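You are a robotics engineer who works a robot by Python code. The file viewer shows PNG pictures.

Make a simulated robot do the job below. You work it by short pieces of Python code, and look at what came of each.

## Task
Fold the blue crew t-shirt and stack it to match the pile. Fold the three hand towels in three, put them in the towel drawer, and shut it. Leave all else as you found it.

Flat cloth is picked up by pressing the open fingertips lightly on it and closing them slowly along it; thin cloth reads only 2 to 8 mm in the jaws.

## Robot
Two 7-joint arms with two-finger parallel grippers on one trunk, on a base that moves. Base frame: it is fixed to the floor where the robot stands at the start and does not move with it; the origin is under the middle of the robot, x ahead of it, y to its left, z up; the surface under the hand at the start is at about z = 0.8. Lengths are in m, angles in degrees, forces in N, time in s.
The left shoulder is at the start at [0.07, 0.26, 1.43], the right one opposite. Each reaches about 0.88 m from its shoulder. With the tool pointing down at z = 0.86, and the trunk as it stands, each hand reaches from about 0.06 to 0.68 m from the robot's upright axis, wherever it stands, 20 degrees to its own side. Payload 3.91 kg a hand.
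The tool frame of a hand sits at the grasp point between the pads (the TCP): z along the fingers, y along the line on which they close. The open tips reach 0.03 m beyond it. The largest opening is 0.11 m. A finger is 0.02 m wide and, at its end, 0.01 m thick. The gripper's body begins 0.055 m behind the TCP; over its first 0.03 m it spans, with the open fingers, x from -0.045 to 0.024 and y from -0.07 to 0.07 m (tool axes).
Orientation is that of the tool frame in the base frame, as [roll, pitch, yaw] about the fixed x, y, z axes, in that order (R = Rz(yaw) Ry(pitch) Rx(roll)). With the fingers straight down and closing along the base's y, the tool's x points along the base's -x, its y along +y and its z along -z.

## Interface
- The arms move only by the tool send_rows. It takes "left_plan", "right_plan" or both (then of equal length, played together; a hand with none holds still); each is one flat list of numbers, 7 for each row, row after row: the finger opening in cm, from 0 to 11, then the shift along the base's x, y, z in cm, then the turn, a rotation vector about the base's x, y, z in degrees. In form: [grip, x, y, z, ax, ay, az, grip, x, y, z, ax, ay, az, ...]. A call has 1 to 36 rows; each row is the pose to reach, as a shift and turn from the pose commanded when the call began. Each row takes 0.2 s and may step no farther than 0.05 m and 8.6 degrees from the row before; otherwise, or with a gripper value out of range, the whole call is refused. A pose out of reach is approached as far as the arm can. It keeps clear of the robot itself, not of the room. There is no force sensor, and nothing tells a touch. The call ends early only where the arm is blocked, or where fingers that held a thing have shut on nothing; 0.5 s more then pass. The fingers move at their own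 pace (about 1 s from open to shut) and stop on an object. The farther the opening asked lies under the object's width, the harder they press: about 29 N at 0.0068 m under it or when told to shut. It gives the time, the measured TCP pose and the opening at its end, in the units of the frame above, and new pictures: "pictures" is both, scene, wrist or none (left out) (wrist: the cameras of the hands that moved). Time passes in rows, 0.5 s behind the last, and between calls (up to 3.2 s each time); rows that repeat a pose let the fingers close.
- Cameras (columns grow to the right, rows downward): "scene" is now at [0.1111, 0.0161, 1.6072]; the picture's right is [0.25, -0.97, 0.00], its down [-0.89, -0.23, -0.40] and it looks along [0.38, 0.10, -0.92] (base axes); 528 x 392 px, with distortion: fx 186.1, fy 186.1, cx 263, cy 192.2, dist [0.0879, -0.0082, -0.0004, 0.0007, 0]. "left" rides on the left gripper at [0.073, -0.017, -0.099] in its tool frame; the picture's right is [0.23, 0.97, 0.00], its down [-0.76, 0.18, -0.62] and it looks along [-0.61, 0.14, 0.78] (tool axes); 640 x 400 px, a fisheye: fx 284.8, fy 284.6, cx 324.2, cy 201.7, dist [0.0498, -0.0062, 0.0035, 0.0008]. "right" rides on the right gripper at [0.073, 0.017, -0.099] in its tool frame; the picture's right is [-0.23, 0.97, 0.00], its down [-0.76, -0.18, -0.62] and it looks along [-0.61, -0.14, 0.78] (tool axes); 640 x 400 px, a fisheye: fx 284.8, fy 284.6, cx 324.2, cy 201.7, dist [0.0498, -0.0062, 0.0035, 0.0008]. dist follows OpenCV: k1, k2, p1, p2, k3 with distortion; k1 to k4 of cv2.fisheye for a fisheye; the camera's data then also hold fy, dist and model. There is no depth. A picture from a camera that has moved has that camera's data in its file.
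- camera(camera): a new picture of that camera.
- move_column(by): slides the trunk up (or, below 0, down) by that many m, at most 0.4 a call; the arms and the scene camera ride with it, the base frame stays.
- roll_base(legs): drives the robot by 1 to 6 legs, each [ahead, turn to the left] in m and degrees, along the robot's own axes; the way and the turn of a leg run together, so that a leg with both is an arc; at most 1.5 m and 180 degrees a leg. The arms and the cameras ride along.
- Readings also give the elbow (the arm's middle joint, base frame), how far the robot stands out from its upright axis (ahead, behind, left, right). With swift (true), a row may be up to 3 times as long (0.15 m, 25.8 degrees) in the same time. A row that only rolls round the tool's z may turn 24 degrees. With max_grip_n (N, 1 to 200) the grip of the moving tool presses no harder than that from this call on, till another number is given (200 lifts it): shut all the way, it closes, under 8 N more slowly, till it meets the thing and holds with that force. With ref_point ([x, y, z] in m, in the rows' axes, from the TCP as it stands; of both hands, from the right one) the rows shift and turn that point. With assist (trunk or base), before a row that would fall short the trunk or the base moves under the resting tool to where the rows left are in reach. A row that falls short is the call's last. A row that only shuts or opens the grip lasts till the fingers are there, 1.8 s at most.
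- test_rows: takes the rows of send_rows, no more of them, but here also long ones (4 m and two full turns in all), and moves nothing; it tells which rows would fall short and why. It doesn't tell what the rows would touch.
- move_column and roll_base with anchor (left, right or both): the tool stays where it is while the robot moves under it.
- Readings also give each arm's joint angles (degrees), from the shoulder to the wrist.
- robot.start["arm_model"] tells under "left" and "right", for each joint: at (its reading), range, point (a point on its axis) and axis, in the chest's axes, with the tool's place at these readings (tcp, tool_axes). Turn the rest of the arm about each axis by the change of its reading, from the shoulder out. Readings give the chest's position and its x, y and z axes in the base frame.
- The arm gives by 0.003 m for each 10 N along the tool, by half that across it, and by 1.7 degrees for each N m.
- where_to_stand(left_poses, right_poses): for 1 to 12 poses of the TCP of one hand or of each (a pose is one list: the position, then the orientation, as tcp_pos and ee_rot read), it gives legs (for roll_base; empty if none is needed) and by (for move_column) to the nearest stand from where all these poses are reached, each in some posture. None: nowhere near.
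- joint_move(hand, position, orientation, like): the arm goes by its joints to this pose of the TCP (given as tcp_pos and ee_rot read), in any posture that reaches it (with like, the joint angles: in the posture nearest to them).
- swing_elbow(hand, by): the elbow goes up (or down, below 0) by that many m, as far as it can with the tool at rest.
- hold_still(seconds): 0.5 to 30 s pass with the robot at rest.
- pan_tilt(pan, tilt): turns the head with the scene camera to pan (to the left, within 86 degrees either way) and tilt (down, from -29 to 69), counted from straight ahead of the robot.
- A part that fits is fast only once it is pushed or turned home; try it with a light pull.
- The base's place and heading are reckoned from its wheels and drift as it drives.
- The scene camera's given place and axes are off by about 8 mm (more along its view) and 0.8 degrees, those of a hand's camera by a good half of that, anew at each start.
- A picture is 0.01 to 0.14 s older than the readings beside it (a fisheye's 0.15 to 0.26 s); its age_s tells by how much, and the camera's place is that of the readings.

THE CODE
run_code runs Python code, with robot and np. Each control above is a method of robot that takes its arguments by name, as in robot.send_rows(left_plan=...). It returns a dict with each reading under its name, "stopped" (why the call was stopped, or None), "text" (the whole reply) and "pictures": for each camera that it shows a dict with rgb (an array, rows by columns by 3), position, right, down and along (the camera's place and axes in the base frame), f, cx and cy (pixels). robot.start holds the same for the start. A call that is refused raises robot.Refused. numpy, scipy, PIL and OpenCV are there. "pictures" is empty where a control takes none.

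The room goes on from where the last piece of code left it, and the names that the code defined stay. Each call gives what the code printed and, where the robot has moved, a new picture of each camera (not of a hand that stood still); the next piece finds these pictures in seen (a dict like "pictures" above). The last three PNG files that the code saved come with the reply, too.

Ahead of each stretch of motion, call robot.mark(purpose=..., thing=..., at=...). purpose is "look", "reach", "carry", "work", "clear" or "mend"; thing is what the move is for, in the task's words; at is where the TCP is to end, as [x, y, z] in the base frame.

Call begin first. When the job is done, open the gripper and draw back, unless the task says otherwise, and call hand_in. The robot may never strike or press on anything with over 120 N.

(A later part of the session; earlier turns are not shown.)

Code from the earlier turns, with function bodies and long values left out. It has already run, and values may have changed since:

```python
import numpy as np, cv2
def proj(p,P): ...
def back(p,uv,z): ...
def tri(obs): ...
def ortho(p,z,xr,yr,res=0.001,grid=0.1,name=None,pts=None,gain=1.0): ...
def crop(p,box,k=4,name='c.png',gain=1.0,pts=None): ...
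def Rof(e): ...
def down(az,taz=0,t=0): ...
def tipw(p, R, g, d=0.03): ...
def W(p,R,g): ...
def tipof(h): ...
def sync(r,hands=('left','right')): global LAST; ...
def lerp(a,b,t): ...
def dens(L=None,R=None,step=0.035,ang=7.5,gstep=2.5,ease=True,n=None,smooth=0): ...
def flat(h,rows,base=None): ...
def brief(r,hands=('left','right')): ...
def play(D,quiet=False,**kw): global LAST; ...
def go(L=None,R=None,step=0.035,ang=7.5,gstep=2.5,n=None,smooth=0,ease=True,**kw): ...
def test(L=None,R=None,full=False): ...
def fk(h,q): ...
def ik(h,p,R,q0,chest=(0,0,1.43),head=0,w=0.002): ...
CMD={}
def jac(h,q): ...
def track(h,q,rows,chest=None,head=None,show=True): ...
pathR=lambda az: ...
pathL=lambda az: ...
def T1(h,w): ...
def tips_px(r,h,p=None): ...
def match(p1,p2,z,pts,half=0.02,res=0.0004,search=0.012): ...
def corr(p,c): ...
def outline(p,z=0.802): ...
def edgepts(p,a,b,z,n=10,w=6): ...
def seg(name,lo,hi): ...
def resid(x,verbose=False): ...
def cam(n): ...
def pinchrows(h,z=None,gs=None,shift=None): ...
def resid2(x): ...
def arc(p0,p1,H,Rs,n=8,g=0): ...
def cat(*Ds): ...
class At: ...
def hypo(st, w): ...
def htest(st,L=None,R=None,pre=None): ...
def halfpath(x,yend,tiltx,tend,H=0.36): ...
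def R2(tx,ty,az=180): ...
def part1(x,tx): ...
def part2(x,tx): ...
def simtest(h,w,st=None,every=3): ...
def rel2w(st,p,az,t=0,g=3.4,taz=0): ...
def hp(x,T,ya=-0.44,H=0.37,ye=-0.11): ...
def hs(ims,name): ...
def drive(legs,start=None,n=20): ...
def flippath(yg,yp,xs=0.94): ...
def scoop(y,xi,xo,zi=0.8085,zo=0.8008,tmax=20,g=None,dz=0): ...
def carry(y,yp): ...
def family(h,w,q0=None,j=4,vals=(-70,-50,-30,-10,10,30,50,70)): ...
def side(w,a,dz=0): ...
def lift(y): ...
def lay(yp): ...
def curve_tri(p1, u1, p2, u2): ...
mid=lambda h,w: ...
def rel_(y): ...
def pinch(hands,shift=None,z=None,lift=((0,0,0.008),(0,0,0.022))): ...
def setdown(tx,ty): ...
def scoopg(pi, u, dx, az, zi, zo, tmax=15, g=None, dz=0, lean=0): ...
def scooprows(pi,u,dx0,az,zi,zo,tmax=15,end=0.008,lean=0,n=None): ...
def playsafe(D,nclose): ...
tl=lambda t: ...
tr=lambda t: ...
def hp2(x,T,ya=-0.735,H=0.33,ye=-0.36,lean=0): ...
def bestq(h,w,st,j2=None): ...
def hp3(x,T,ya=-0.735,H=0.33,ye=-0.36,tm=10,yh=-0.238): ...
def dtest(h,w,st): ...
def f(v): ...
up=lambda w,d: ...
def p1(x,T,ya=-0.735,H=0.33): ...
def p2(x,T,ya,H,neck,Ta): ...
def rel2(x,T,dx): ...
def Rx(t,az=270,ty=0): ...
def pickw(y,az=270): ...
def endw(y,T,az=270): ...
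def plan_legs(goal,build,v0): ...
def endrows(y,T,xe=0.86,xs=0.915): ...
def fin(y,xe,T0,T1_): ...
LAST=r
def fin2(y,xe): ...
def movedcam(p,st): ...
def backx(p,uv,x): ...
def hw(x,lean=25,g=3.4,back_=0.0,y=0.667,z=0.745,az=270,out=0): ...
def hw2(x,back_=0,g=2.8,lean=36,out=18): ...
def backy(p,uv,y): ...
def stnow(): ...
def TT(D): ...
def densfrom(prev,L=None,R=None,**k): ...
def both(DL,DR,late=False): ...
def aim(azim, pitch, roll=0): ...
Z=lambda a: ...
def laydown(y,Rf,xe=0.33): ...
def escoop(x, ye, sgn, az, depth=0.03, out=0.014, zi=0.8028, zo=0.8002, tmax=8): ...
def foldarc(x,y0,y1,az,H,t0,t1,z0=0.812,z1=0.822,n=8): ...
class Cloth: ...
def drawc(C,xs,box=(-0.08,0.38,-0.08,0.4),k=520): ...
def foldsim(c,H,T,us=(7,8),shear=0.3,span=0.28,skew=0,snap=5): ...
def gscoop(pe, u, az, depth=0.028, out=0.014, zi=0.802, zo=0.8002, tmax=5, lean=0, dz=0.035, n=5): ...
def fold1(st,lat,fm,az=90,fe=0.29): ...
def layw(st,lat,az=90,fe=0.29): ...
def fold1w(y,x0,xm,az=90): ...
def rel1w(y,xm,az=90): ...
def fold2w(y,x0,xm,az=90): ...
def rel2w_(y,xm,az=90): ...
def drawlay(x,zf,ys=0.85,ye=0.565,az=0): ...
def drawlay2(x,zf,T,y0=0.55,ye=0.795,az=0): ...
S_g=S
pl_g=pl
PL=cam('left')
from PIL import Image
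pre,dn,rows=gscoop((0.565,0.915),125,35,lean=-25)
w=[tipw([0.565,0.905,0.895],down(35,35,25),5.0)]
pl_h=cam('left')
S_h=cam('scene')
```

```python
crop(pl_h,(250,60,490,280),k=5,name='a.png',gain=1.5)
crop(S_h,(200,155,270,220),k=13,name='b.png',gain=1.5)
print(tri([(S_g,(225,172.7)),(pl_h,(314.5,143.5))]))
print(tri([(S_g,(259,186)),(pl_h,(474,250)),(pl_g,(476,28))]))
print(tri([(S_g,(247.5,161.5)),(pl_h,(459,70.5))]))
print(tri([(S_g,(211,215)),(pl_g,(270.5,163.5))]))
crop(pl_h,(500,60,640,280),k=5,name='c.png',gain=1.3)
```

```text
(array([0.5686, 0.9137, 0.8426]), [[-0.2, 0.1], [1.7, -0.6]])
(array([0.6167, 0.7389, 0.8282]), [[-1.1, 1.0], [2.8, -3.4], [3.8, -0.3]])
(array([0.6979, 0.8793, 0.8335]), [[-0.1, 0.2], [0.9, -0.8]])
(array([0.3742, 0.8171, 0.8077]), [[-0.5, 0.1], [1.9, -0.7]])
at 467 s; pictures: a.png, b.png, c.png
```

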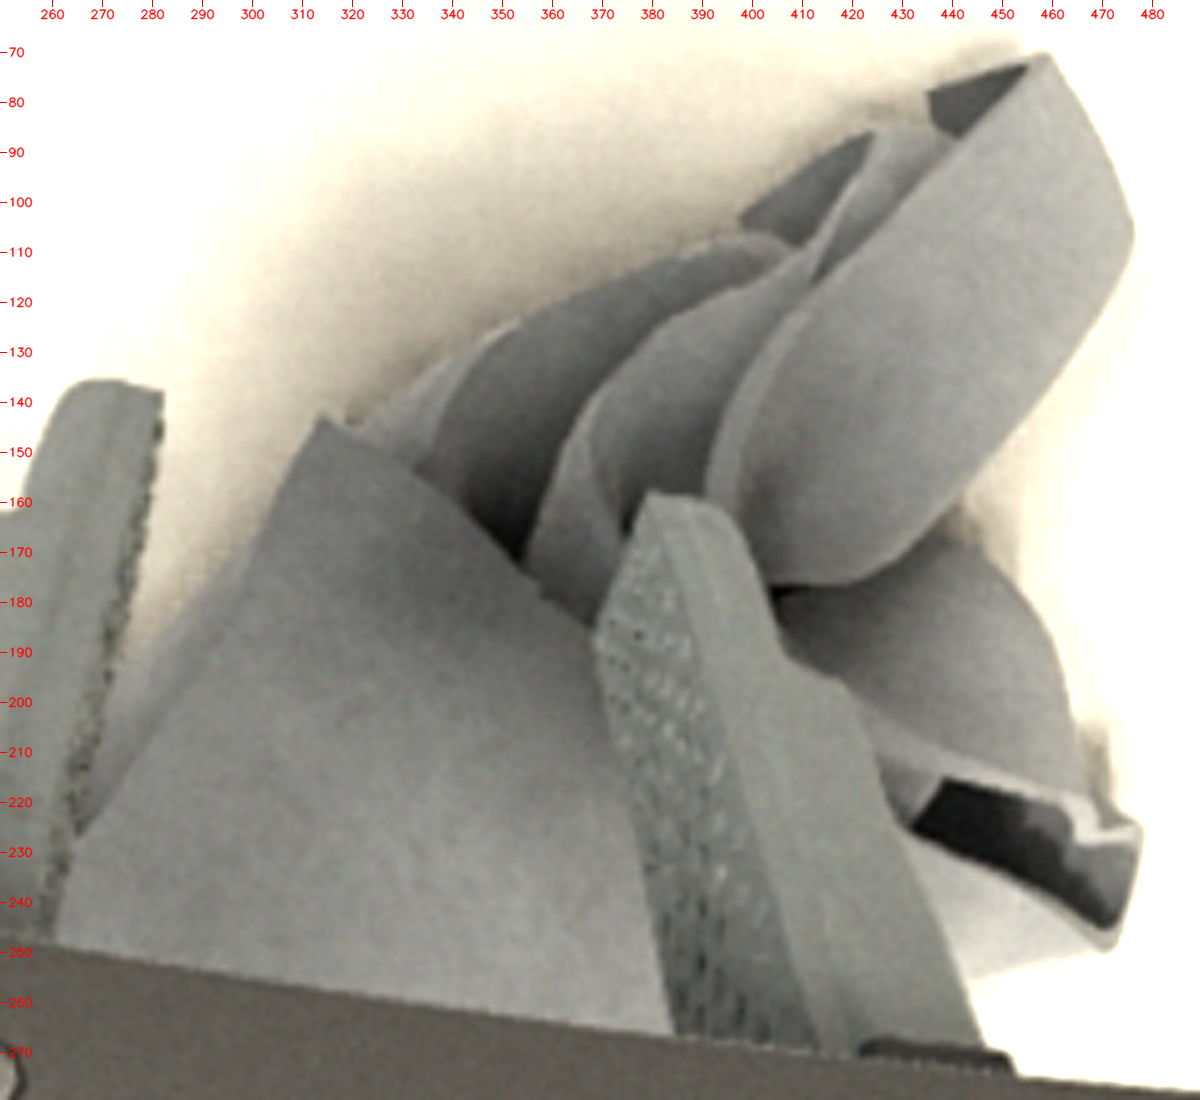

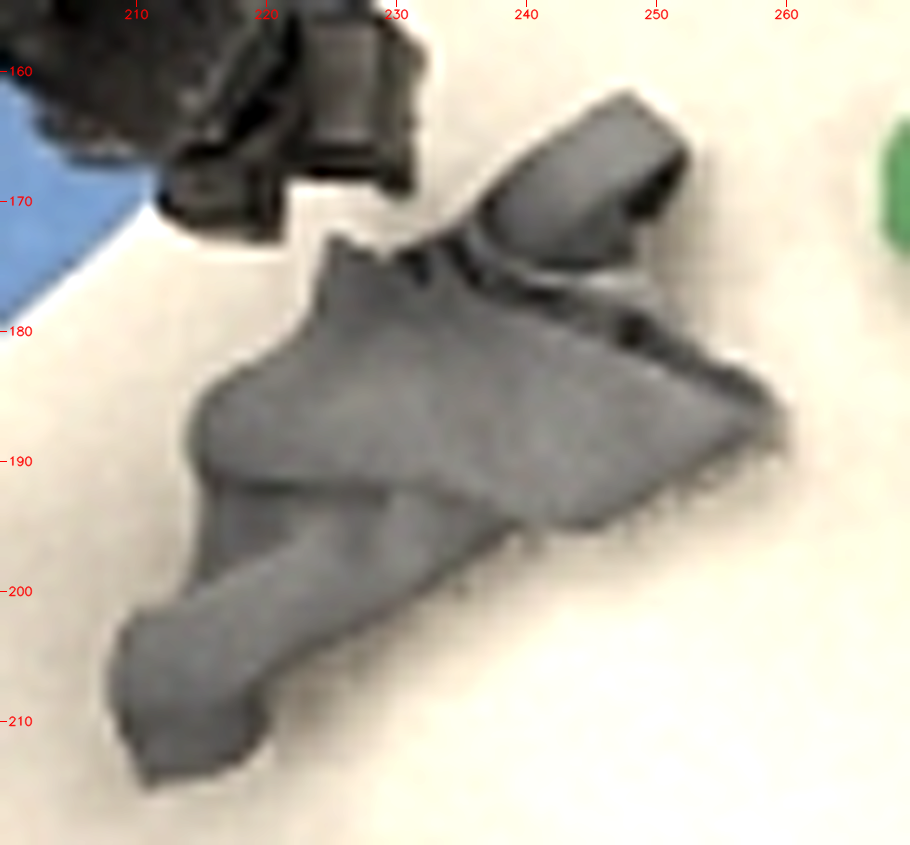

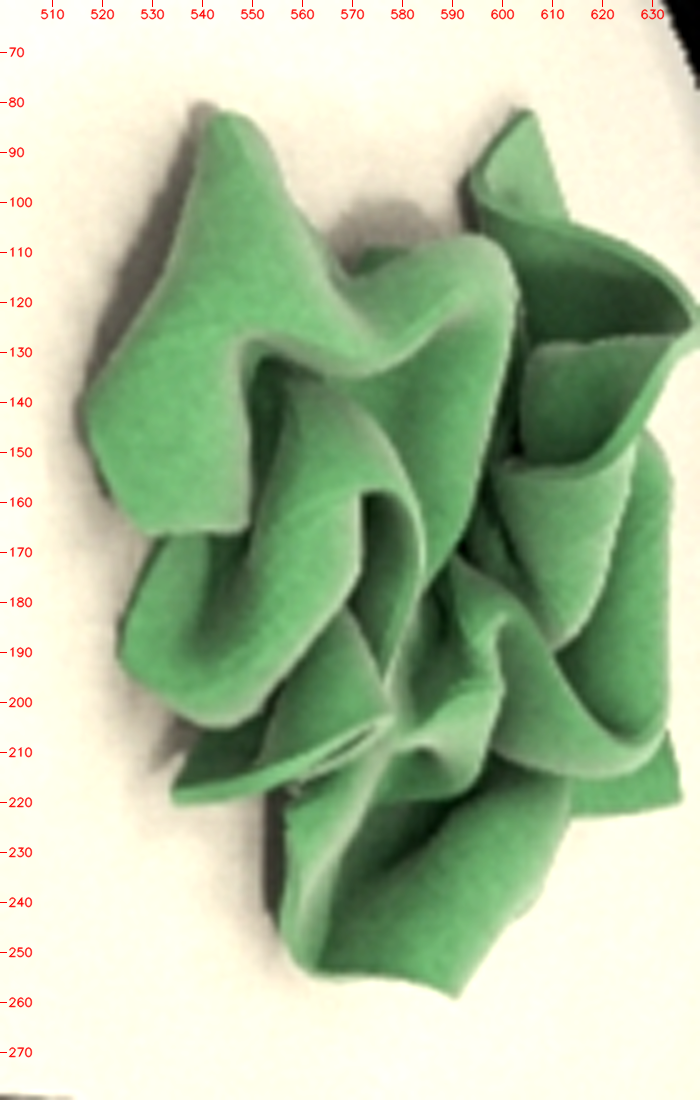

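```python
try:
    print(curve_tri(pl_h,[(314.5,143.5),(305,158),(298,172),(285,197),(266,226)],S_h,[(225,172.7),(224.3,176),(223.3,179),(220.5,181.7),(216,184.3),(214.3,187.5)]))
    print(curve_tri(pl_h,[(314.5,143.5),(333,153),(345,164),(355,175),(369,186),(432,226),(472,249)],S_h,[(225,172.7),(229,174.8),(232,176.5),(236,178),(246,181.5),(258,186)]))
except Exception as e: print(e)
for uv in [(314.5,143.5),(305,158),(298,172),(285,197),(266,226),(333,153),(345,164),(355,175),(369,186)]:
    print(uv,[back(pl_h,uv,z)[:2].round(3) for z in (0.83,0.8426)])
for uv in [(335,150),(345,130),(322,145),(290,178),(275,203)]:
    print('lower',uv,[back(pl_h,uv,z)[:2].round(3) for z in (0.81,0.825)])
print(pl_h['position'],S_h['position'])
```

```text
(314.5, 143.5) [225. 173.] [0.5676 0.9139 0.8384] 0.0
(305, 158) [224. 177.] [0.5549 0.91   0.8264] 0.1
(298, 172) [223. 179.] [0.5431 0.9056 0.8226] 0.1
(285, 197) [221. 181.] [0.5232 0.8996 0.8308] 0.0
(266, 226) [217. 184.] [0.4999 0.8957 0.8437] 0.1
None
(314.5, 143.5) [225. 173.] [0.5683 0.9138 0.8428] 1.9
(333, 153) [228. 174.] [0.5725 0.8999 0.8401] 0.0
(345, 164) [229. 175.] [0.5733 0.8883 0.8418] 0.1
(355, 175) [231. 176.] [0.5732 0.8779 0.8445] 0.0
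(369, 186) [233. 177.] [0.5754 0.8646 0.8447] 0.1
(432, 226) [244. 181.] [0.5918 0.8047 0.8477] 0.1
(472, 249) [254. 185.] [0.6077 0.7555 0.8448] 0.2
None
(314.5, 143.5) [array([0.568, 0.913]), array([0.567, 0.914])]
(305, 158) [array([0.555, 0.91 ]), array([0.556, 0.911])]
(298, 172) [array([0.544, 0.906]), array([0.545, 0.908])]
(285, 197) [array([0.523, 0.899]), array([0.525, 0.901])]
(266, 226) [array([0.496, 0.893]), array([0.5  , 0.896])]
(333, 153) [array([0.573, 0.898]), array([0.572, 0.9  ])]
(345, 164) [array([0.574, 0.886]), array([0.573, 0.888])]
(355, 175) [array([0.574, 0.874]), array([0.573, 0.877])]
(369, 186) [array([0.576, 0.86 ]), array([0.575, 0.864])]
lower (335, 150) [array([0.577, 0.896]), array([0.576, 0.898])]
lower (345, 130) [array([0.594, 0.903]), array([0.592, 0.904])]
lower (322, 145) [array([0.572, 0.907]), array([0.571, 0.908])]
lower (290, 178) [array([0.534, 0.905]), array([0.536, 0.907])]
lower (275, 203) [array([0.509, 0.899]), array([0.513, 0.901])]
[0.564  0.9289 1.0446] [0.2673 0.4181 1.5999]
at 467 s; pictures: none, as the robot has not moved
```

```python
pre,dn,rows=gscoop((0.556,0.9105),107,17,depth=0.022,out=0.016,zi=0.826,zo=0.824,lean=25,dz=0.032)
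print(pre[0],pre[1].apply([0,0,1]))
D=dens(L=[pre]); print(TT(cat(D,{'left':[dn]+rows})))
robot.mark(purpose='reach',thing='corner of the grey hand towel',at=pre[0].round(3).tolist())
r=play(D)
pl_i=cam('left')
crop(pl_i,(230,40,490,280),k=5,name='a.png',gain=1.5)
```

```text
[0.5443 0.9053 0.8884] [ 0.4181  0.078  -0.9051]
every row is in reach
left tcp [0.5442, 0.9063, 0.8889] err_mm [-0.1  1.   0.5] rot [176.5, -24.9, 18.5] aerr 0.2 open 0.0397 j [63.6, 20.9, -104.1, 54.5, -31.5, -8.7, -80.6] elb [0.239, 0.866, 1.261]
t 467.9 stopped None base [0.1706, 0.3325, 39.6] chest z 1.4291
at 468 s; pictures: scene, left, a.png
```

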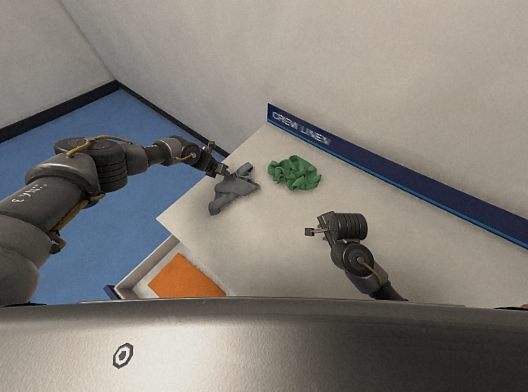

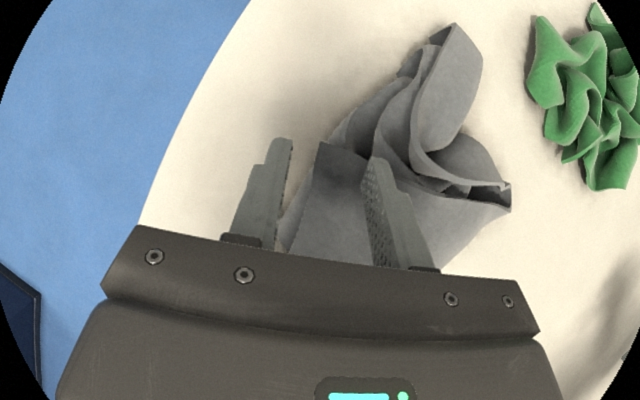

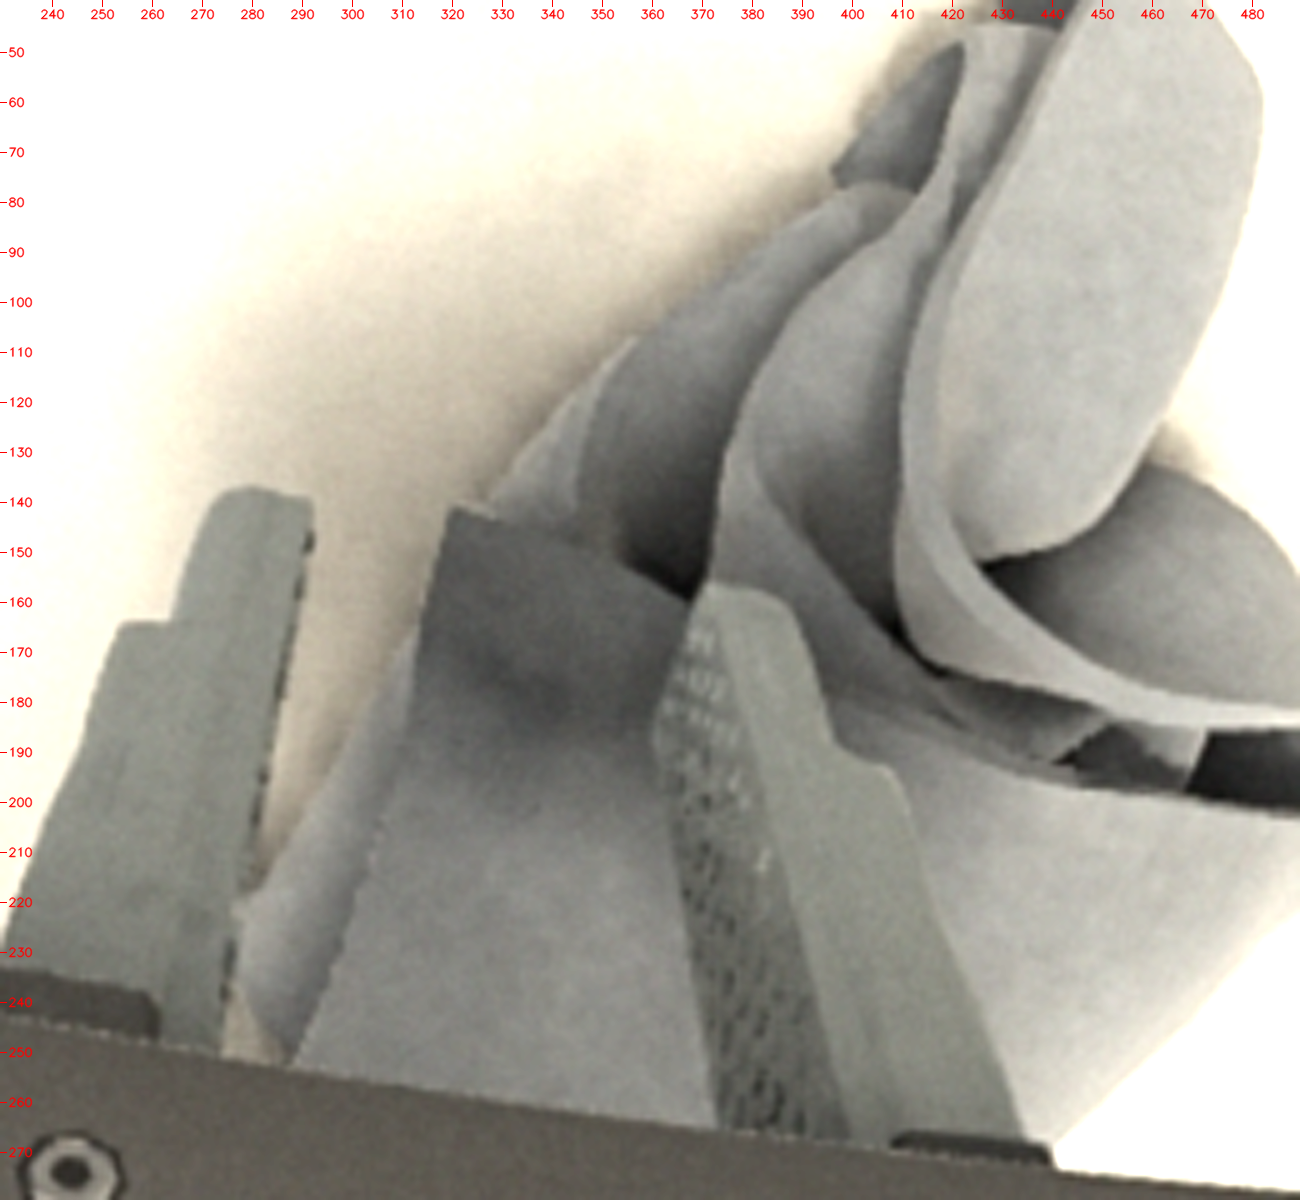

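```python
print(tri([(pl_i,(319.5,141)),(pl_h,(314.5,143.5))]))
print(tri([(S_h,(225,172.7)),(pl_i,(319.5,141)),(pl_h,(314.5,143.5))]))
print(pl_i['position'],pl_h['position'])
curve_tri(pl_i,[(319.5,141),(316,155),(313,168),(310,185),(304,210),(297,232)],pl_h,[(314.5,143.5),(305,158),(299,175),(291,192),(279,210),(266,226)])
print('lower')
curve_tri(pl_i,[(345,120),(328,139),(311,167),(296,196),(281,218)],pl_h,[(352,123),(335,135),(321,146),(298,172),(285,188),(272,205)])
print(tri([(pl_i,(357,107)),(pl_h,(353,123))]), tri([(pl_i,(396,74)),(pl_h,(397.5,103.5))]))
```

```text
(array([0.5677, 0.9103, 0.7975]), [[-0.5, -1.1], [0.1, 1.0]])
(array([0.5676, 0.9145, 0.842 ]), [[-0.4, 0.2], [3.1, -1.5], [-0.2, -0.5]])
[0.5611 0.9391 1.0102] [0.564  0.9289 1.0446]
(319.5, 141) [314. 145.] [0.567  0.9099 0.7962] 1.8
(316, 155) [307. 156.] [0.5565 0.9078 0.8002] 1.9
(313, 168) [302. 166.] [0.5454 0.9011 0.7753] 2.3
(310, 185) [297. 180.] [0.5294 0.8925 0.7535] 2.6
(304, 210) [286. 200.] [0.5036 0.8837 0.7422] 2.6
(297, 232) [274. 217.] [0.4831 0.8813 0.7518] 2.4
lower
(345, 120) [337. 133.] [0.5855 0.907  0.8321] 1.2
(328, 139) [321. 146.] [0.5714 0.9047 0.7948] 1.7
(311, 167) [302. 167.] [0.5408 0.8936 0.7129] 2.7
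(296, 196) [285. 188.] [0.4918 0.8796 0.6263] 3.5
(281, 218) [272. 205.] [0.4513 0.8764 0.6049] 9.1
(array([0.5993, 0.9035, 0.8253]), [[-0.2, -2.0], [-0.3, 1.7]]) (array([0.6403, 0.8882, 0.8117]), [[-0.0, -3.6], [-0.9, 3.0]])
at 468 s; pictures: none, as the robot has not moved
```

```python
pre,dn,rows=gscoop((0.556,0.9105),107,17,depth=0.022,out=0.016,zi=0.825,zo=0.823,lean=25,dz=0.032)
D0=dens(L=[dn],step=0.02)
D=cat(D0,{'left':rows+[up(rows[-1],(0,-0.002,0.008)),up(rows[-1],(0,-0.005,0.022))]})
robot.mark(purpose='reach',thing='corner of the grey hand towel',at=rows[-1][0].round(3).tolist())
r=playsafe(D,len(D0['left'])+len(rows))
pl=cam('left')
crop(pl,(230,40,490,280),k=5,name='a.png',gain=1.5)
```

```text
left tcp [0.5478, 0.886, 0.8773] err_mm [-1.1  0.6  0.4] rot [174.4, -25.0, 19.4] aerr 0.1 open 0.0 j [61.8, 19.8, -103.3, 54.3, -30.3, -8.7, -80.3] elb [0.24, 0.859, 1.25]
t 471.1 stopped None base [0.1706, 0.3325, 39.6] chest z 1.4291
at 471 s; pictures: scene, left, a.png
```

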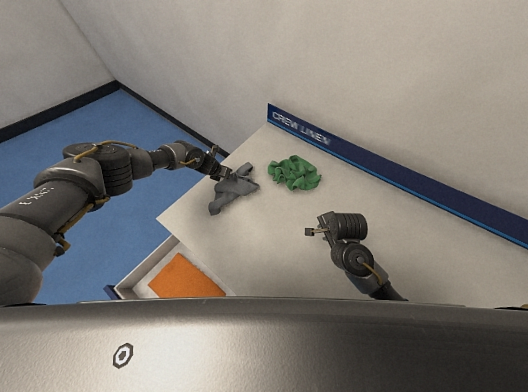

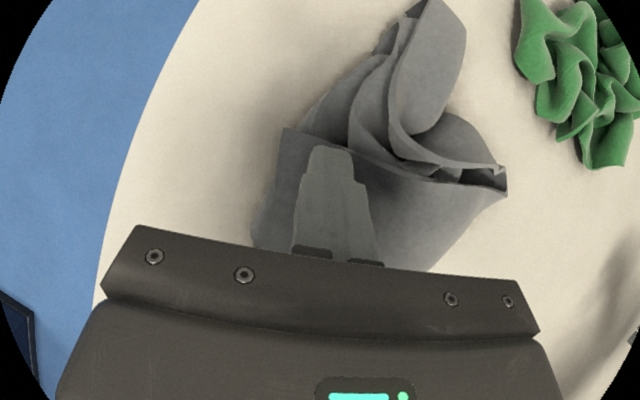

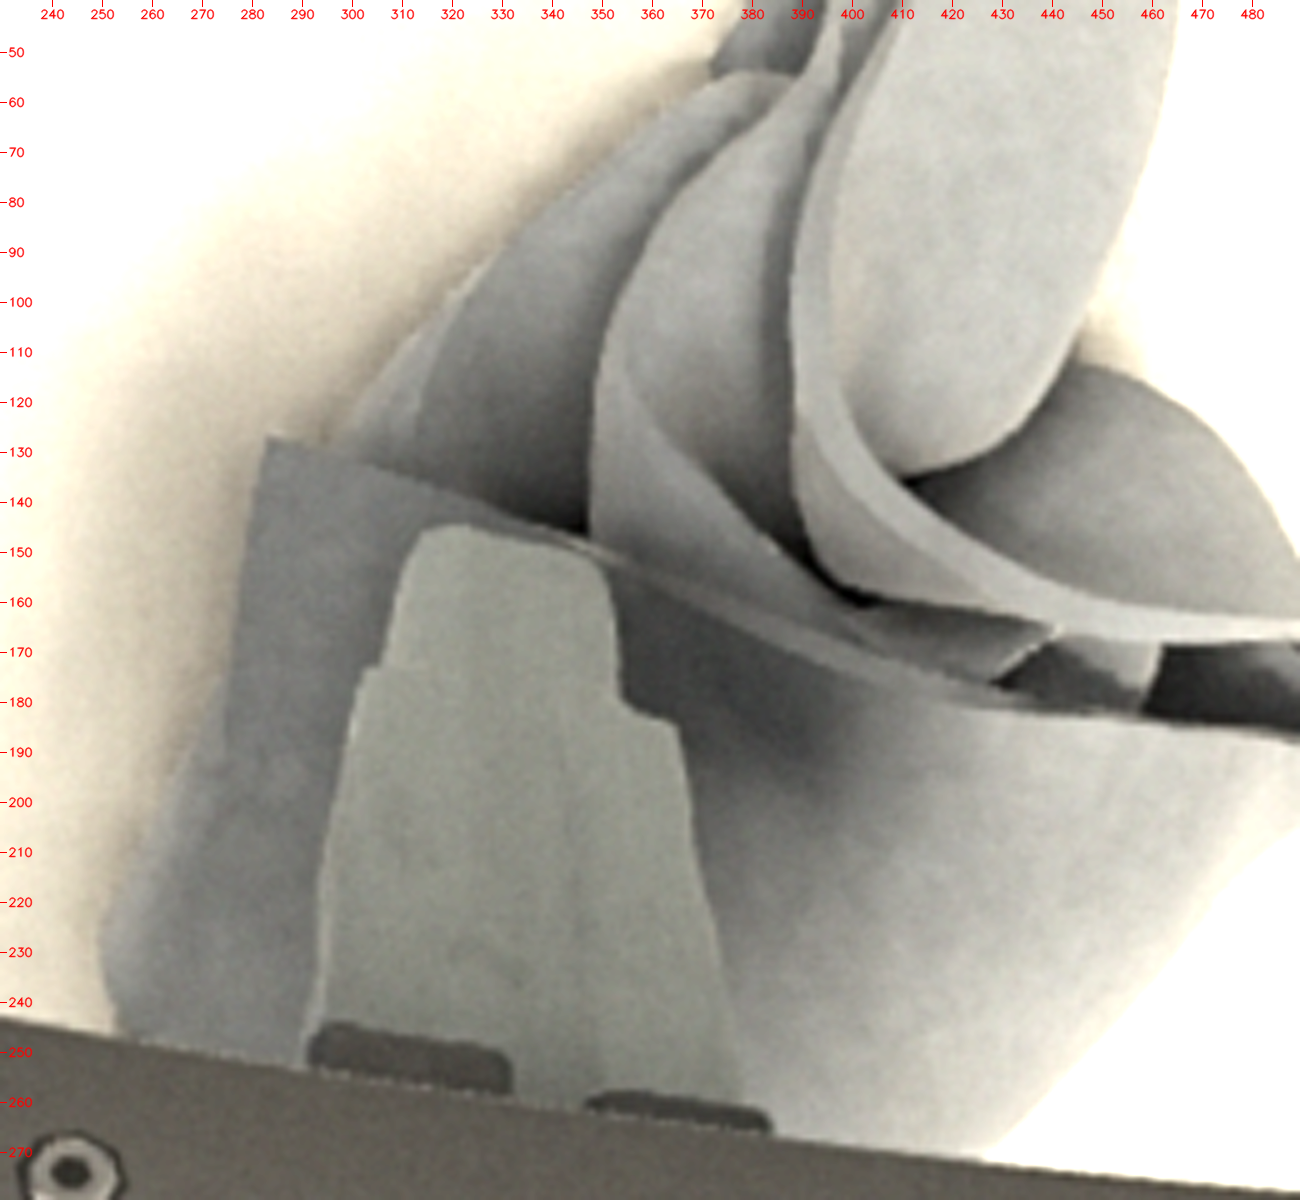

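```python
pl_j=pl
print(pl_j['position'])
print(tri([(pl_i,(319.5,141)),(pl_j,(283,126.5))]))
print(tri([(pl_i,(319.5,141)),(pl_j,(283,126.5)),(pl_h,(314.5,143.5))]))
print(tri([(pl_i,(357,107)),(pl_j,(325,92))]),tri([(pl_i,(396,74)),(pl_j,(371.5,52.5))]))
print(tri([(pl_i,(424,153)),(pl_j,(409,135.5))]),tri([(pl_i,(278,222)),(pl_j,(249.5,228))]))
curve_tri(pl_i,[(319.5,141),(316,155),(313,168),(310,185)],pl_j,[(283,126.5),(279,150),(276,175),(274,192)])
curve_tri(pl_i,[(345,120),(328,139),(311,167),(296,196),(281,218)],pl_j,[(325,92),(310,108),(296,127),(275,176),(262,200),(250,225)])
S=cam('scene'); crop(S,(200,155,270,220),k=13,name='b.png',gain=1.5,pts=[proj(S,tipof('left'))] if False else None); print(proj(S,tipof('left')))
```

```text
[0.5632 0.9223 0.9976]
(array([0.5664, 0.9169, 0.8473]), [[-0.1, -1.3], [0.1, 1.4]])
(array([0.5669, 0.9155, 0.8398]), [[0.6, -1.4], [2.2, 1.8], [-2.0, -0.9]])
(array([0.5962, 0.9051, 0.8349]), [[-0.7, -0.3], [0.8, 0.3]]) (array([0.6275, 0.8948, 0.842 ]), [[1.0, -1.6], [-1.1, 1.8]])
(array([0.592 , 0.8613, 0.8623]), [[4.1, -2.5], [-4.6, 2.8]]) (array([0.4893, 0.9041, 0.7817]), [[0.3, 3.8], [-0.4, -4.1]])
(319.5, 141) [282. 130.] [0.5657 0.9162 0.8424] 1.5
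(316, 155) [280. 145.] [0.5573 0.9131 0.8364] 1.7
(313, 168) [278. 160.] [0.5489 0.9096 0.829 ] 1.6
(310, 185) [276. 179.] [0.5376 0.9052 0.8243] 1.8
(345, 120) [311. 106.] [0.585  0.9079 0.8363] 1.9
(328, 139) [295. 129.] [0.5704 0.9082 0.8166] 1.9
(311, 167) [282. 161.] [0.5447 0.9021 0.7694] 2.2
(296, 196) [266. 192.] [0.516  0.9012 0.7672] 2.0
(281, 218) [254. 216.] [0.4768 0.8961 0.7144] 2.6
[227.5035 175.653 ]
at 471 s; pictures: b.png
```

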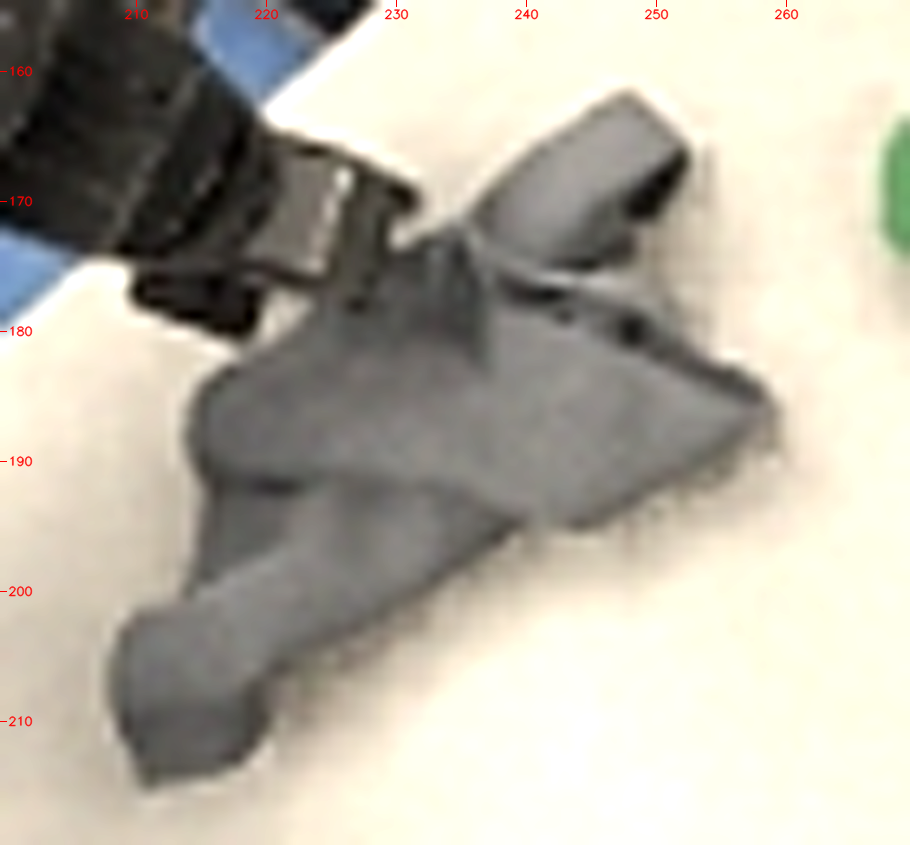

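```python
pe=(0.5585,0.913); u=107; d=np.array([np.cos(np.radians(u)),np.sin(np.radians(u))])
P=np.array(pe)-0.017*d
def sg(dx,zo,g=None,dz=0,t=27): return scoopg(P,u,dx,17,zo+0.05,zo,tmax=t,lean=25,g=g,dz=dz)
pre=sg(0.034,0.819,dz=0.022); dn=sg(0.034,0.819)
rows=[sg(0.027,0.819),sg(0.020,0.819),sg(0.014,0.8195),sg(0.009,0.8205)]+[sg(0.005,0.8215,g=0)]*4
for w in [pre,dn]+rows[:5]:
    p,R,g=w; print((p+R.apply([0,0,0.03])).round(4), g, [(p+R.apply([0,s*g/200,0.03])).round(4) for s in (1,-1)])
D0=dens(L=[pre,dn],step=0.02)
D=cat(D0,{'left':rows+[up(rows[-1],(0,0,0.008)),up(rows[-1],(0,-0.002,0.022))]})
print(len(D0['left']),TT(D))
```

```text
[0.5585 0.913  0.8539] 3.815909207956827 [array([0.5635, 0.8967, 0.8626]), array([0.5535, 0.9293, 0.8452])]
[0.5585 0.913  0.8319] 3.815909207956827 [array([0.5635, 0.8967, 0.8406]), array([0.5535, 0.9293, 0.8232])]
[0.5595 0.9097 0.8301] 3.030280841612774 [array([0.5635, 0.8967, 0.837 ]), array([0.5556, 0.9226, 0.8232])]
[0.5605 0.9063 0.8283] 2.2446524752687216 [array([0.5635, 0.8967, 0.8334]), array([0.5576, 0.9159, 0.8232])]
[0.5614 0.9034 0.8273] 1.571256732688105 [array([0.5635, 0.8967, 0.8309]), array([0.5594, 0.9101, 0.8237])]
[0.5622 0.901  0.827 ] 1.0100936138709247 [array([0.5635, 0.8967, 0.8293]), array([0.5608, 0.9053, 0.8247])]
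[0.5627 0.8991 0.827 ] 0 [array([0.5627, 0.8991, 0.827 ]), array([0.5627, 0.8991, 0.827 ])]
6 every row is in reach
at 471 s; pictures: scene
```

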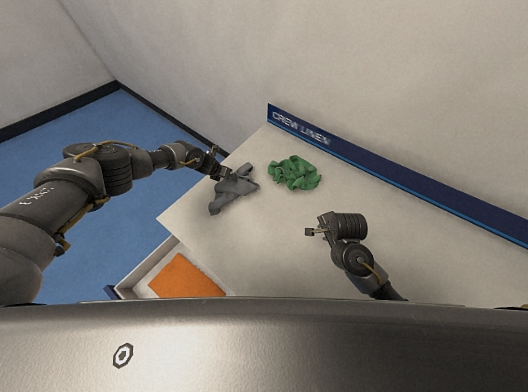

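```python
pre=sg(0.034,0.819,dz=0.03)
robot.mark(purpose='mend',thing='corner of the grey hand towel',at=dn[0].round(3).tolist())
r=play(dens(L=[pre,dn],step=0.02))
pl_k=cam('left')
crop(pl_k,(230,40,490,280),k=5,name='a.png',gain=1.5)
print([proj(pl_k,np.array([0.567,0.915,z])).round(1) for z in (0.83,0.835,0.84,0.845)])
```

```text
left tcp [0.5414, 0.92, 0.8576] err_mm [-1.4 -1.1  1.5] rot [150.7, -21.9, 29.0] aerr 0.2 open 0.0382 j [55.9, 8.7, -130.9, 11.2, 0.5, 45.1, -51.2] elb [0.268, 0.796, 1.201]
t 472.9 stopped None base [0.1706, 0.3325, 39.6] chest z 1.4293
[array([327. , 143.7]), array([332.1, 145. ]), array([337.6, 146.3]), array([343.3, 147.8])]
at 473 s; pictures: scene, left, a.png
```

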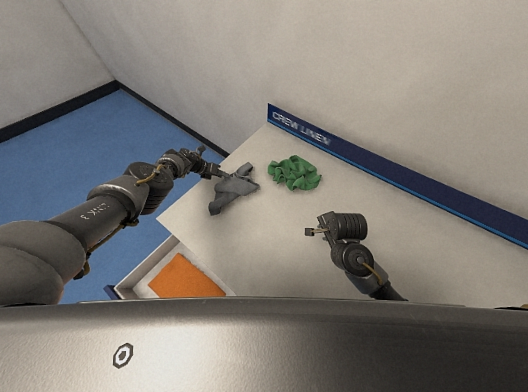

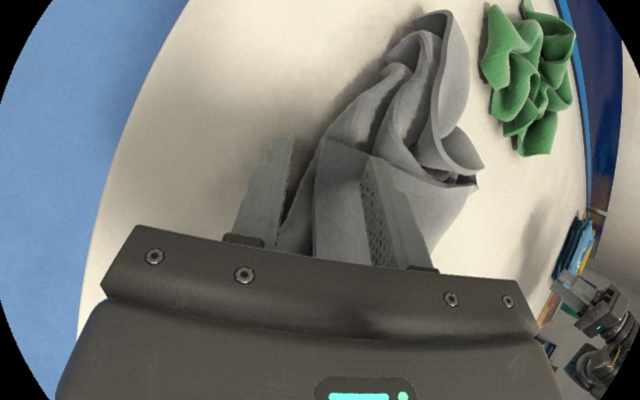

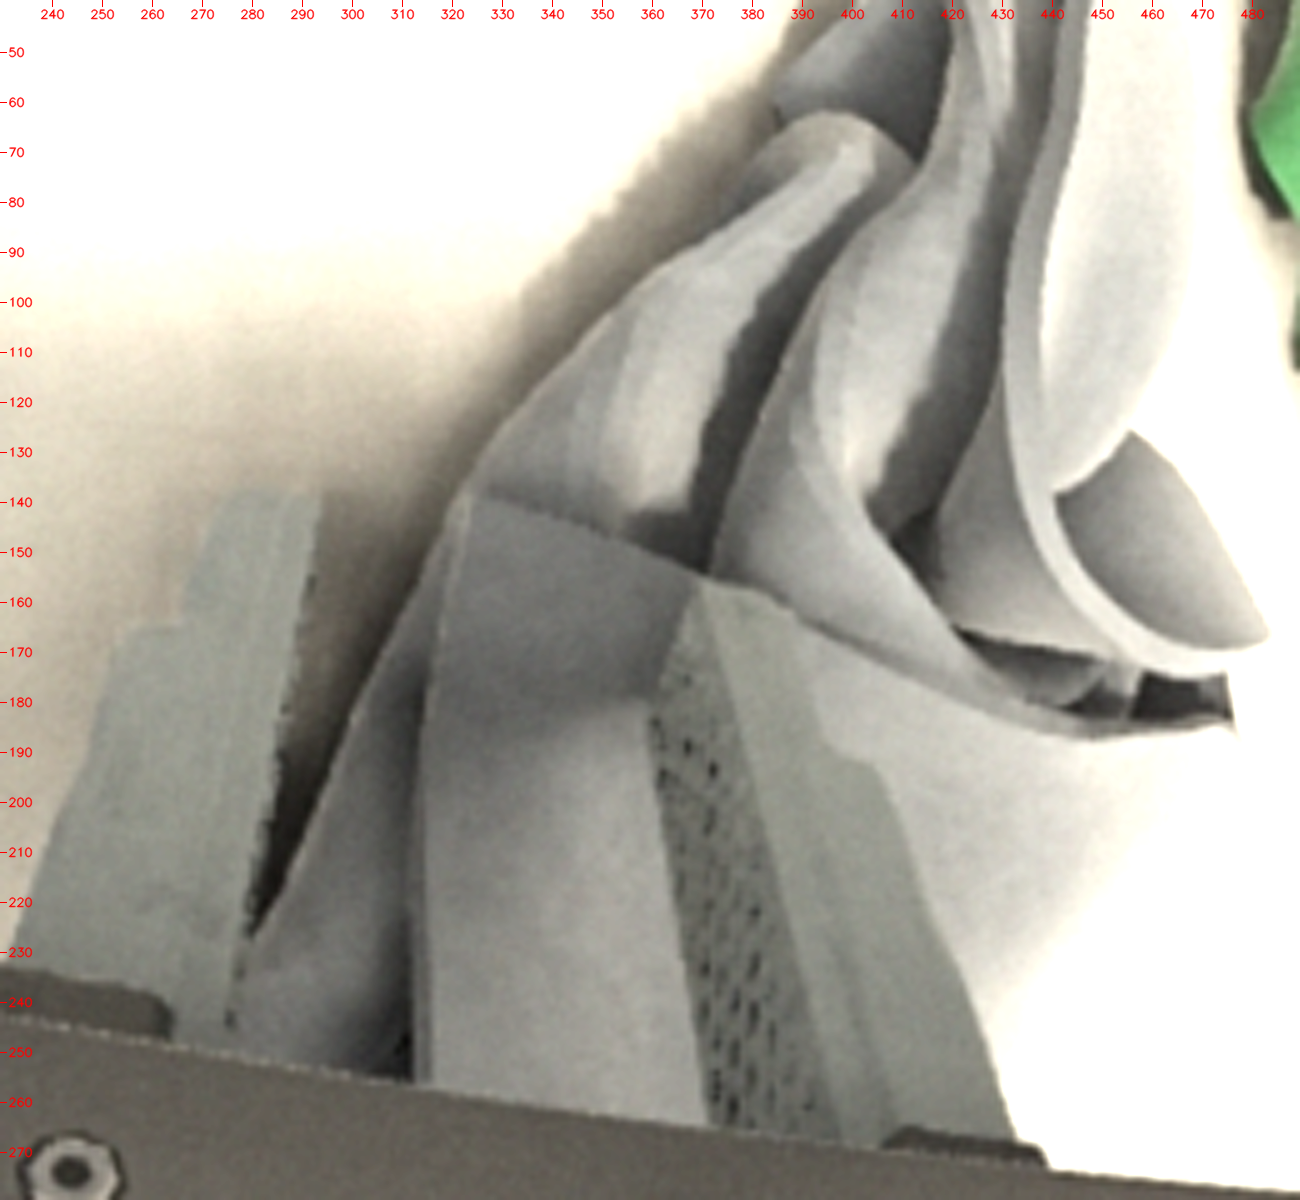

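```python
print(pl_k['position'])
print(tri([(pl_k,(324,139)),(pl_j,(283,126.5))]))
print(tri([(pl_k,(324,139)),(pl_i,(319.5,141))]))
print('flap',tri([(pl_k,(385,59)),(pl_j,(371.5,52.5))]))
print('edge1'); curve_tri(pl_k,[(322,150),(319,165),(316,185),(315,210)],pl_i,[(319.5,141),(316,155),(313,168),(310,185),(304,210),(297,232),(289,251)])
print('edge2'); curve_tri(pl_k,[(340,143),(355,148),(369,154),(400,169),(425,181)],pl_j,[(283,126.5),(300,130),(320,137),(348,147),(400,169),(430,181)])
print('roll outline'); curve_tri(pl_k,[(340,114),(325,133),(312,157),(300,183),(288,212)],pl_i,[(357,107),(345,120),(328,139),(311,167),(296,196),(281,218)])
for z in (0.80,0.81,0.82): print(z,[back(pl_k,uv,z)[:2].round(3) for uv in [(340,114),(325,133),(312,157),(300,183),(288,212)]])
```

```text
[0.545  0.9968 0.9579]
(array([0.5681, 0.9167, 0.828 ]), [[-0.4, 1.1], [0.3, -1.0]])
(array([0.568 , 0.9136, 0.8235]), [[-0.7, 2.8], [0.6, -2.3]])
flap (array([0.6447, 0.8885, 0.8058]), [[-0.4, 0.9], [0.2, -0.9]])
edge1
(322, 150) [318. 146.] [0.5635 0.9124 0.824 ] 0.4
(319, 165) [315. 158.] [0.5553 0.9103 0.8248] 0.3
(316, 185) [312. 175.] [0.5445 0.9072 0.8264] 0.3
(315, 210) [308. 195.] [0.532  0.9042 0.8319] 0.6
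edge2
(340, 143) [299. 130.] [0.5707 0.9075 0.8299] 2.2
(355, 148) [300. 130.] [0.5699 0.9083 0.8449] 1.2
(369, 154) [310. 134.] [0.5703 0.9034 0.8509] 0.1
(400, 169) [370. 156.] [0.5766 0.8649 0.8394] 0.2
(425, 181) [413. 174.] [0.5813 0.8328 0.8371] 0.1
roll outline
(340, 114) [348. 117.] [0.5921 0.9012 0.8062] 0.4
(325, 133) [333. 134.] [0.5761 0.9049 0.8065] 0.5
(312, 157) [319. 154.] [0.5587 0.9069 0.8087] 0.7
(300, 183) [307. 175.] [0.5415 0.9075 0.8104] 0.7
(288, 212) [294. 199.] [0.5226 0.9079 0.8133] 0.4
0.8 [array([0.594, 0.897]), array([0.578, 0.901]), array([0.56 , 0.902]), array([0.541, 0.901]), array([0.521, 0.9  ])]
0.81 [array([0.591, 0.903]), array([0.575, 0.907]), array([0.559, 0.908]), array([0.541, 0.907]), array([0.522, 0.906])]
0.82 [array([0.588, 0.91 ]), array([0.573, 0.913]), array([0.558, 0.914]), array([0.542, 0.913]), array([0.524, 0.912])]
at 473 s; pictures: none, as the robot has not moved
```

```python
P=np.array([0.5585,0.9115])-0.021*d
rows=[sg(0.034,0.8125),sg(0.027,0.8125),sg(0.020,0.8130),sg(0.014,0.8148),sg(0.009,0.8172)]+[sg(0.005,0.8192,g=0)]*4
D={'left':rows+[up(rows[-1],(0,0,0.008)),up(rows[-1],(0,-0.004,0.022))]}
print(TT(D))
r=playsafe(D,len(rows))
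pl=cam('left')
crop(pl,(230,40,490,280),k=5,name='a.png',gain=1.5)
```

```text
left hand would fall short: row 1, 2, 3 (row 1: the arm is stretched; short by 0.009 m and 0.0 degrees; another posture of the arm reaches the last pose; with assist the robot looks for a place from which the rows are in reach)
!!! STOP/SHORT time_s: 473.4
left_tcp_pos: [0.5411, 0.9202, 0.8574]
left_ee_rot: [150.6, -22.0, 29.0]
left_opening: 0.0382
left_joint angles: [55.8, 8.8, -130.8, 11.2, 0.5, 45.0, -51.3]
left_elbow: [0.268, 0.797, 1.201]
left hand out of reach, approached as far as the arm can: row 1 (row 1: the arm is stretched; short by 0.009 m and 0.0 degrees)
right_tcp_pos: [0.5802, 0.3874, 0.9285]
right_ee_rot: [167.1, 4.8, 149.1]
right_opening: 0.0357
right_joint angles: [-7.0, 18.5, -34.4, 120.4, 38.9, -93.8, 69.4]
right_elbow: [0.438, 0.085, 1.065]
left joints allow a turn about the tool's z of: [130.0, -230.0]
trunk travel left (down, up): [-0.939, 0.001]
robot x, y, heading: [0.1706, 0.3325, 39.6]
stands out: [0.73, 0.28, 0.38, 0.44]
chest position: [0.1684, 0.3334, 1.4293]
chest axes: [[0.7723, 0.6353, -0.0002], [-0.6353, 0.7723, 0.0], [0.0001, 0.0002, 1.0]]
head pan, tilt: [0.0, 59.9]
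left tcp [0.5411, 0.9202, 0.8574] err_mm [ -7.1  22.3 -13.5] rot [150.6, -22.0, 29.0] aerr 0.1 open 0.0382 j [55.8, 8.8, -130.8, 11.2, 0.5, 45.0, -51.3] elb [0.268, 0.797, 1.201]
t 473.4 stopped None base [0.1706, 0.3325, 39.6] chest z 1.4293
Traceback (most recent call last):
  File "code209", line 5, in <module>
    r=playsafe(D,len(rows))
  File "code79", line 3, in playsafe
    try: return play(D)
                ~~~~^^^
RuntimeError: short
at 473 s; pictures: scene
```

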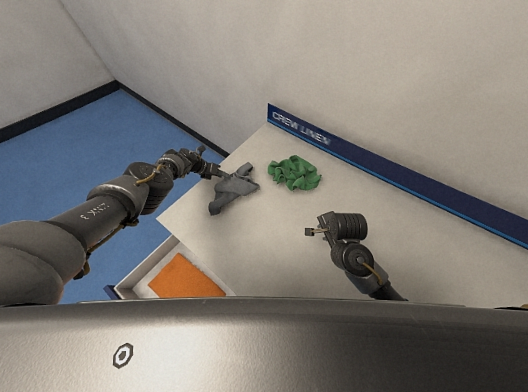

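```python
sync(LAST)
print(CMD['left'][0])
def sg(dx,zo,g=None,dz=0,t=24,lean=29): return scoopg(P,u,dx,17,zo+0.05,zo,tmax=t,lean=lean,g=g,dz=dz)
for t,lean in ((25,28),(24,29),(23,28),(22,27)):
    rows=[sg(dx,zo,t=t,lean=lean) for dx,zo in ((0.034,0.8122),(0.027,0.8122),(0.020,0.8126),(0.014,0.8144),(0.009,0.8168))]+[sg(0.005,0.8188,g=0,t=t,lean=lean)]*4
    D={'left':rows+[up(rows[-1],(0,0,0.008)),up(rows[-1],(0,-0.004,0.022))]}
    print(t,lean,TT(D)[:120])
```

```text
[0.5411 0.9202 0.8574]
25 28 every row is in reach
24 29 every row is in reach
23 28 every row is in reach
22 27 every row is in reach
at 473 s; pictures: scene
```

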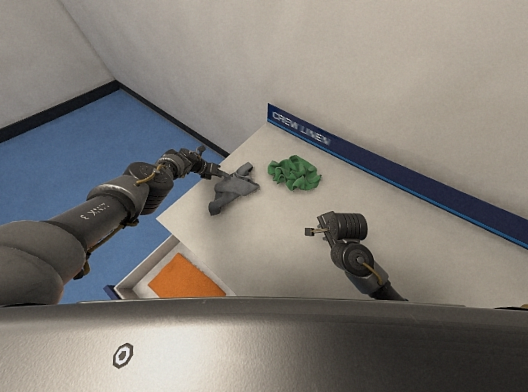

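```python
t,lean=24,28
rows=[sg(dx,zo,t=t,lean=lean) for dx,zo in ((0.034,0.8122),(0.027,0.8122),(0.020,0.8126),(0.014,0.8144),(0.009,0.8168))]+[sg(0.005,0.8188,g=0,t=t,lean=lean)]*4
D={'left':rows+[up(rows[-1],(0,0,0.008)),up(rows[-1],(0,-0.004,0.022))]}
s=TT(D); print(s)
if 'every row' in s:
    r=playsafe(D,len(rows))
    pl=cam('left')
    crop(pl,(230,40,490,280),k=5,name='a.png',gain=1.5)
```

```text
every row is in reach
left tcp [0.5473, 0.8956, 0.8715] err_mm [ 0.  -0.4  0.7] rot [153.4, -25.6, 28.9] aerr 0.3 open 0.0026 j [62.1, 19.4, -116.2, 43.0, -12.8, 20.1, -67.1] elb [0.239, 0.857, 1.245]
t 476.1 stopped None base [0.1706, 0.3325, 39.6] chest z 1.4289
at 476 s; pictures: scene, left, a.png
```

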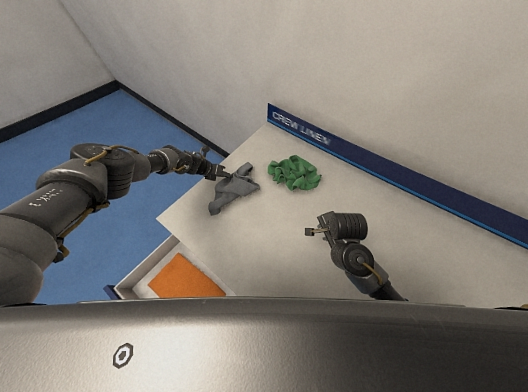

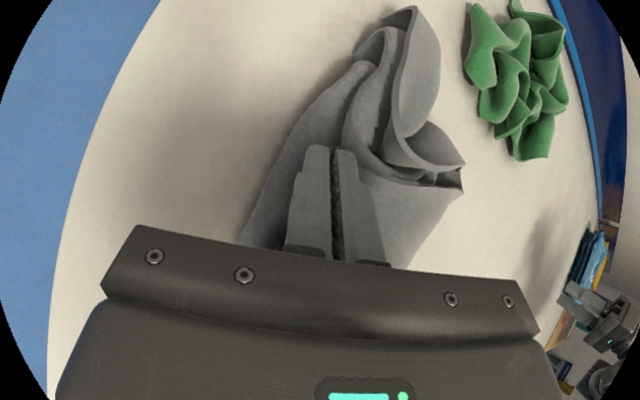

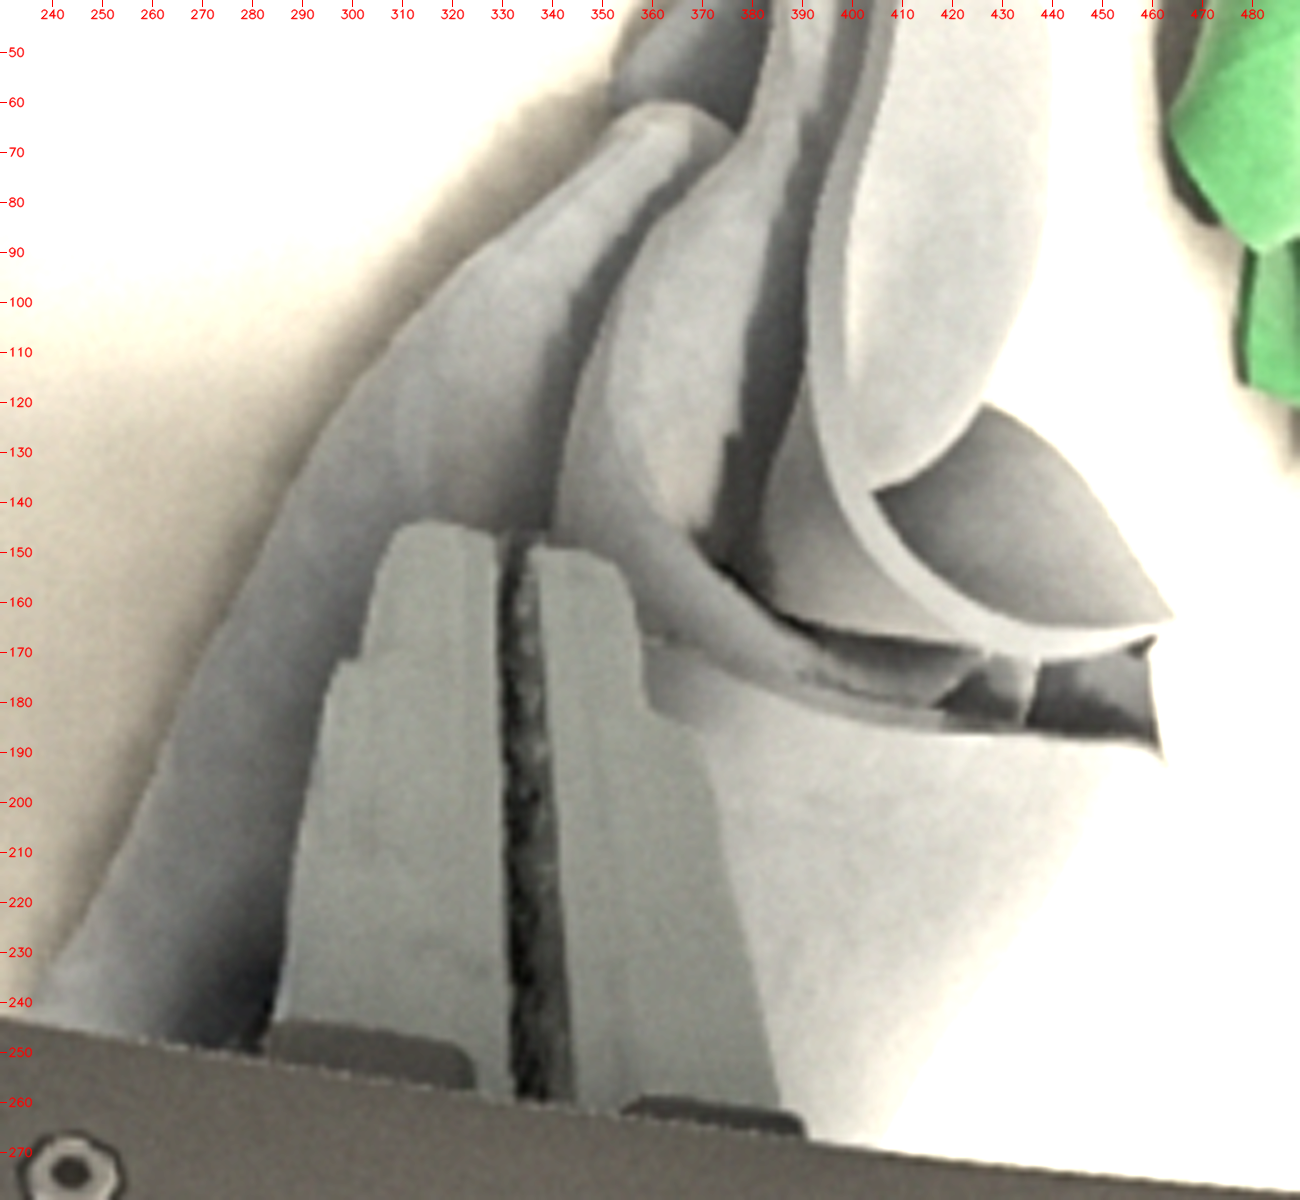

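```python
st=stnow()
w=[tipw([0.555,0.875,0.91],down(25,10,28),0),tipw([0.535,0.80,1.02],down(55,30,30),0),rel2w(st,[0.52,0.08,1.11],60,32,0,0)]
D=dens(L=w,smooth=1); print(len(D['left'])); s=TT(D); print(s, w[-1][0])
if 'every row' in s:
    robot.mark(purpose='carry',thing='grey hand towel',at=w[-1][0].round(3).tolist())
    r=play(D)
    S=cam('scene'); pr=cam('right')
    crop(S,(180,120,330,260),k=7,name='a.png',gain=1.4)
```

```text
14
every row is in reach [0.508  0.7155 1.1354]
left tcp [0.5078, 0.7158, 1.1349] err_mm [-0.2  0.3 -0.5] rot [151.3, -15.6, 103.5] aerr 0.4 open 0.0026 j [97.7, 5.9, -114.1, 117.2, -77.9, -33.7, 83.0] elb [0.342, 0.827, 1.468]
t 479.5 stopped None base [0.1706, 0.3325, 39.6] chest z 1.4296
at 480 s; pictures: scene, left, a.png
```

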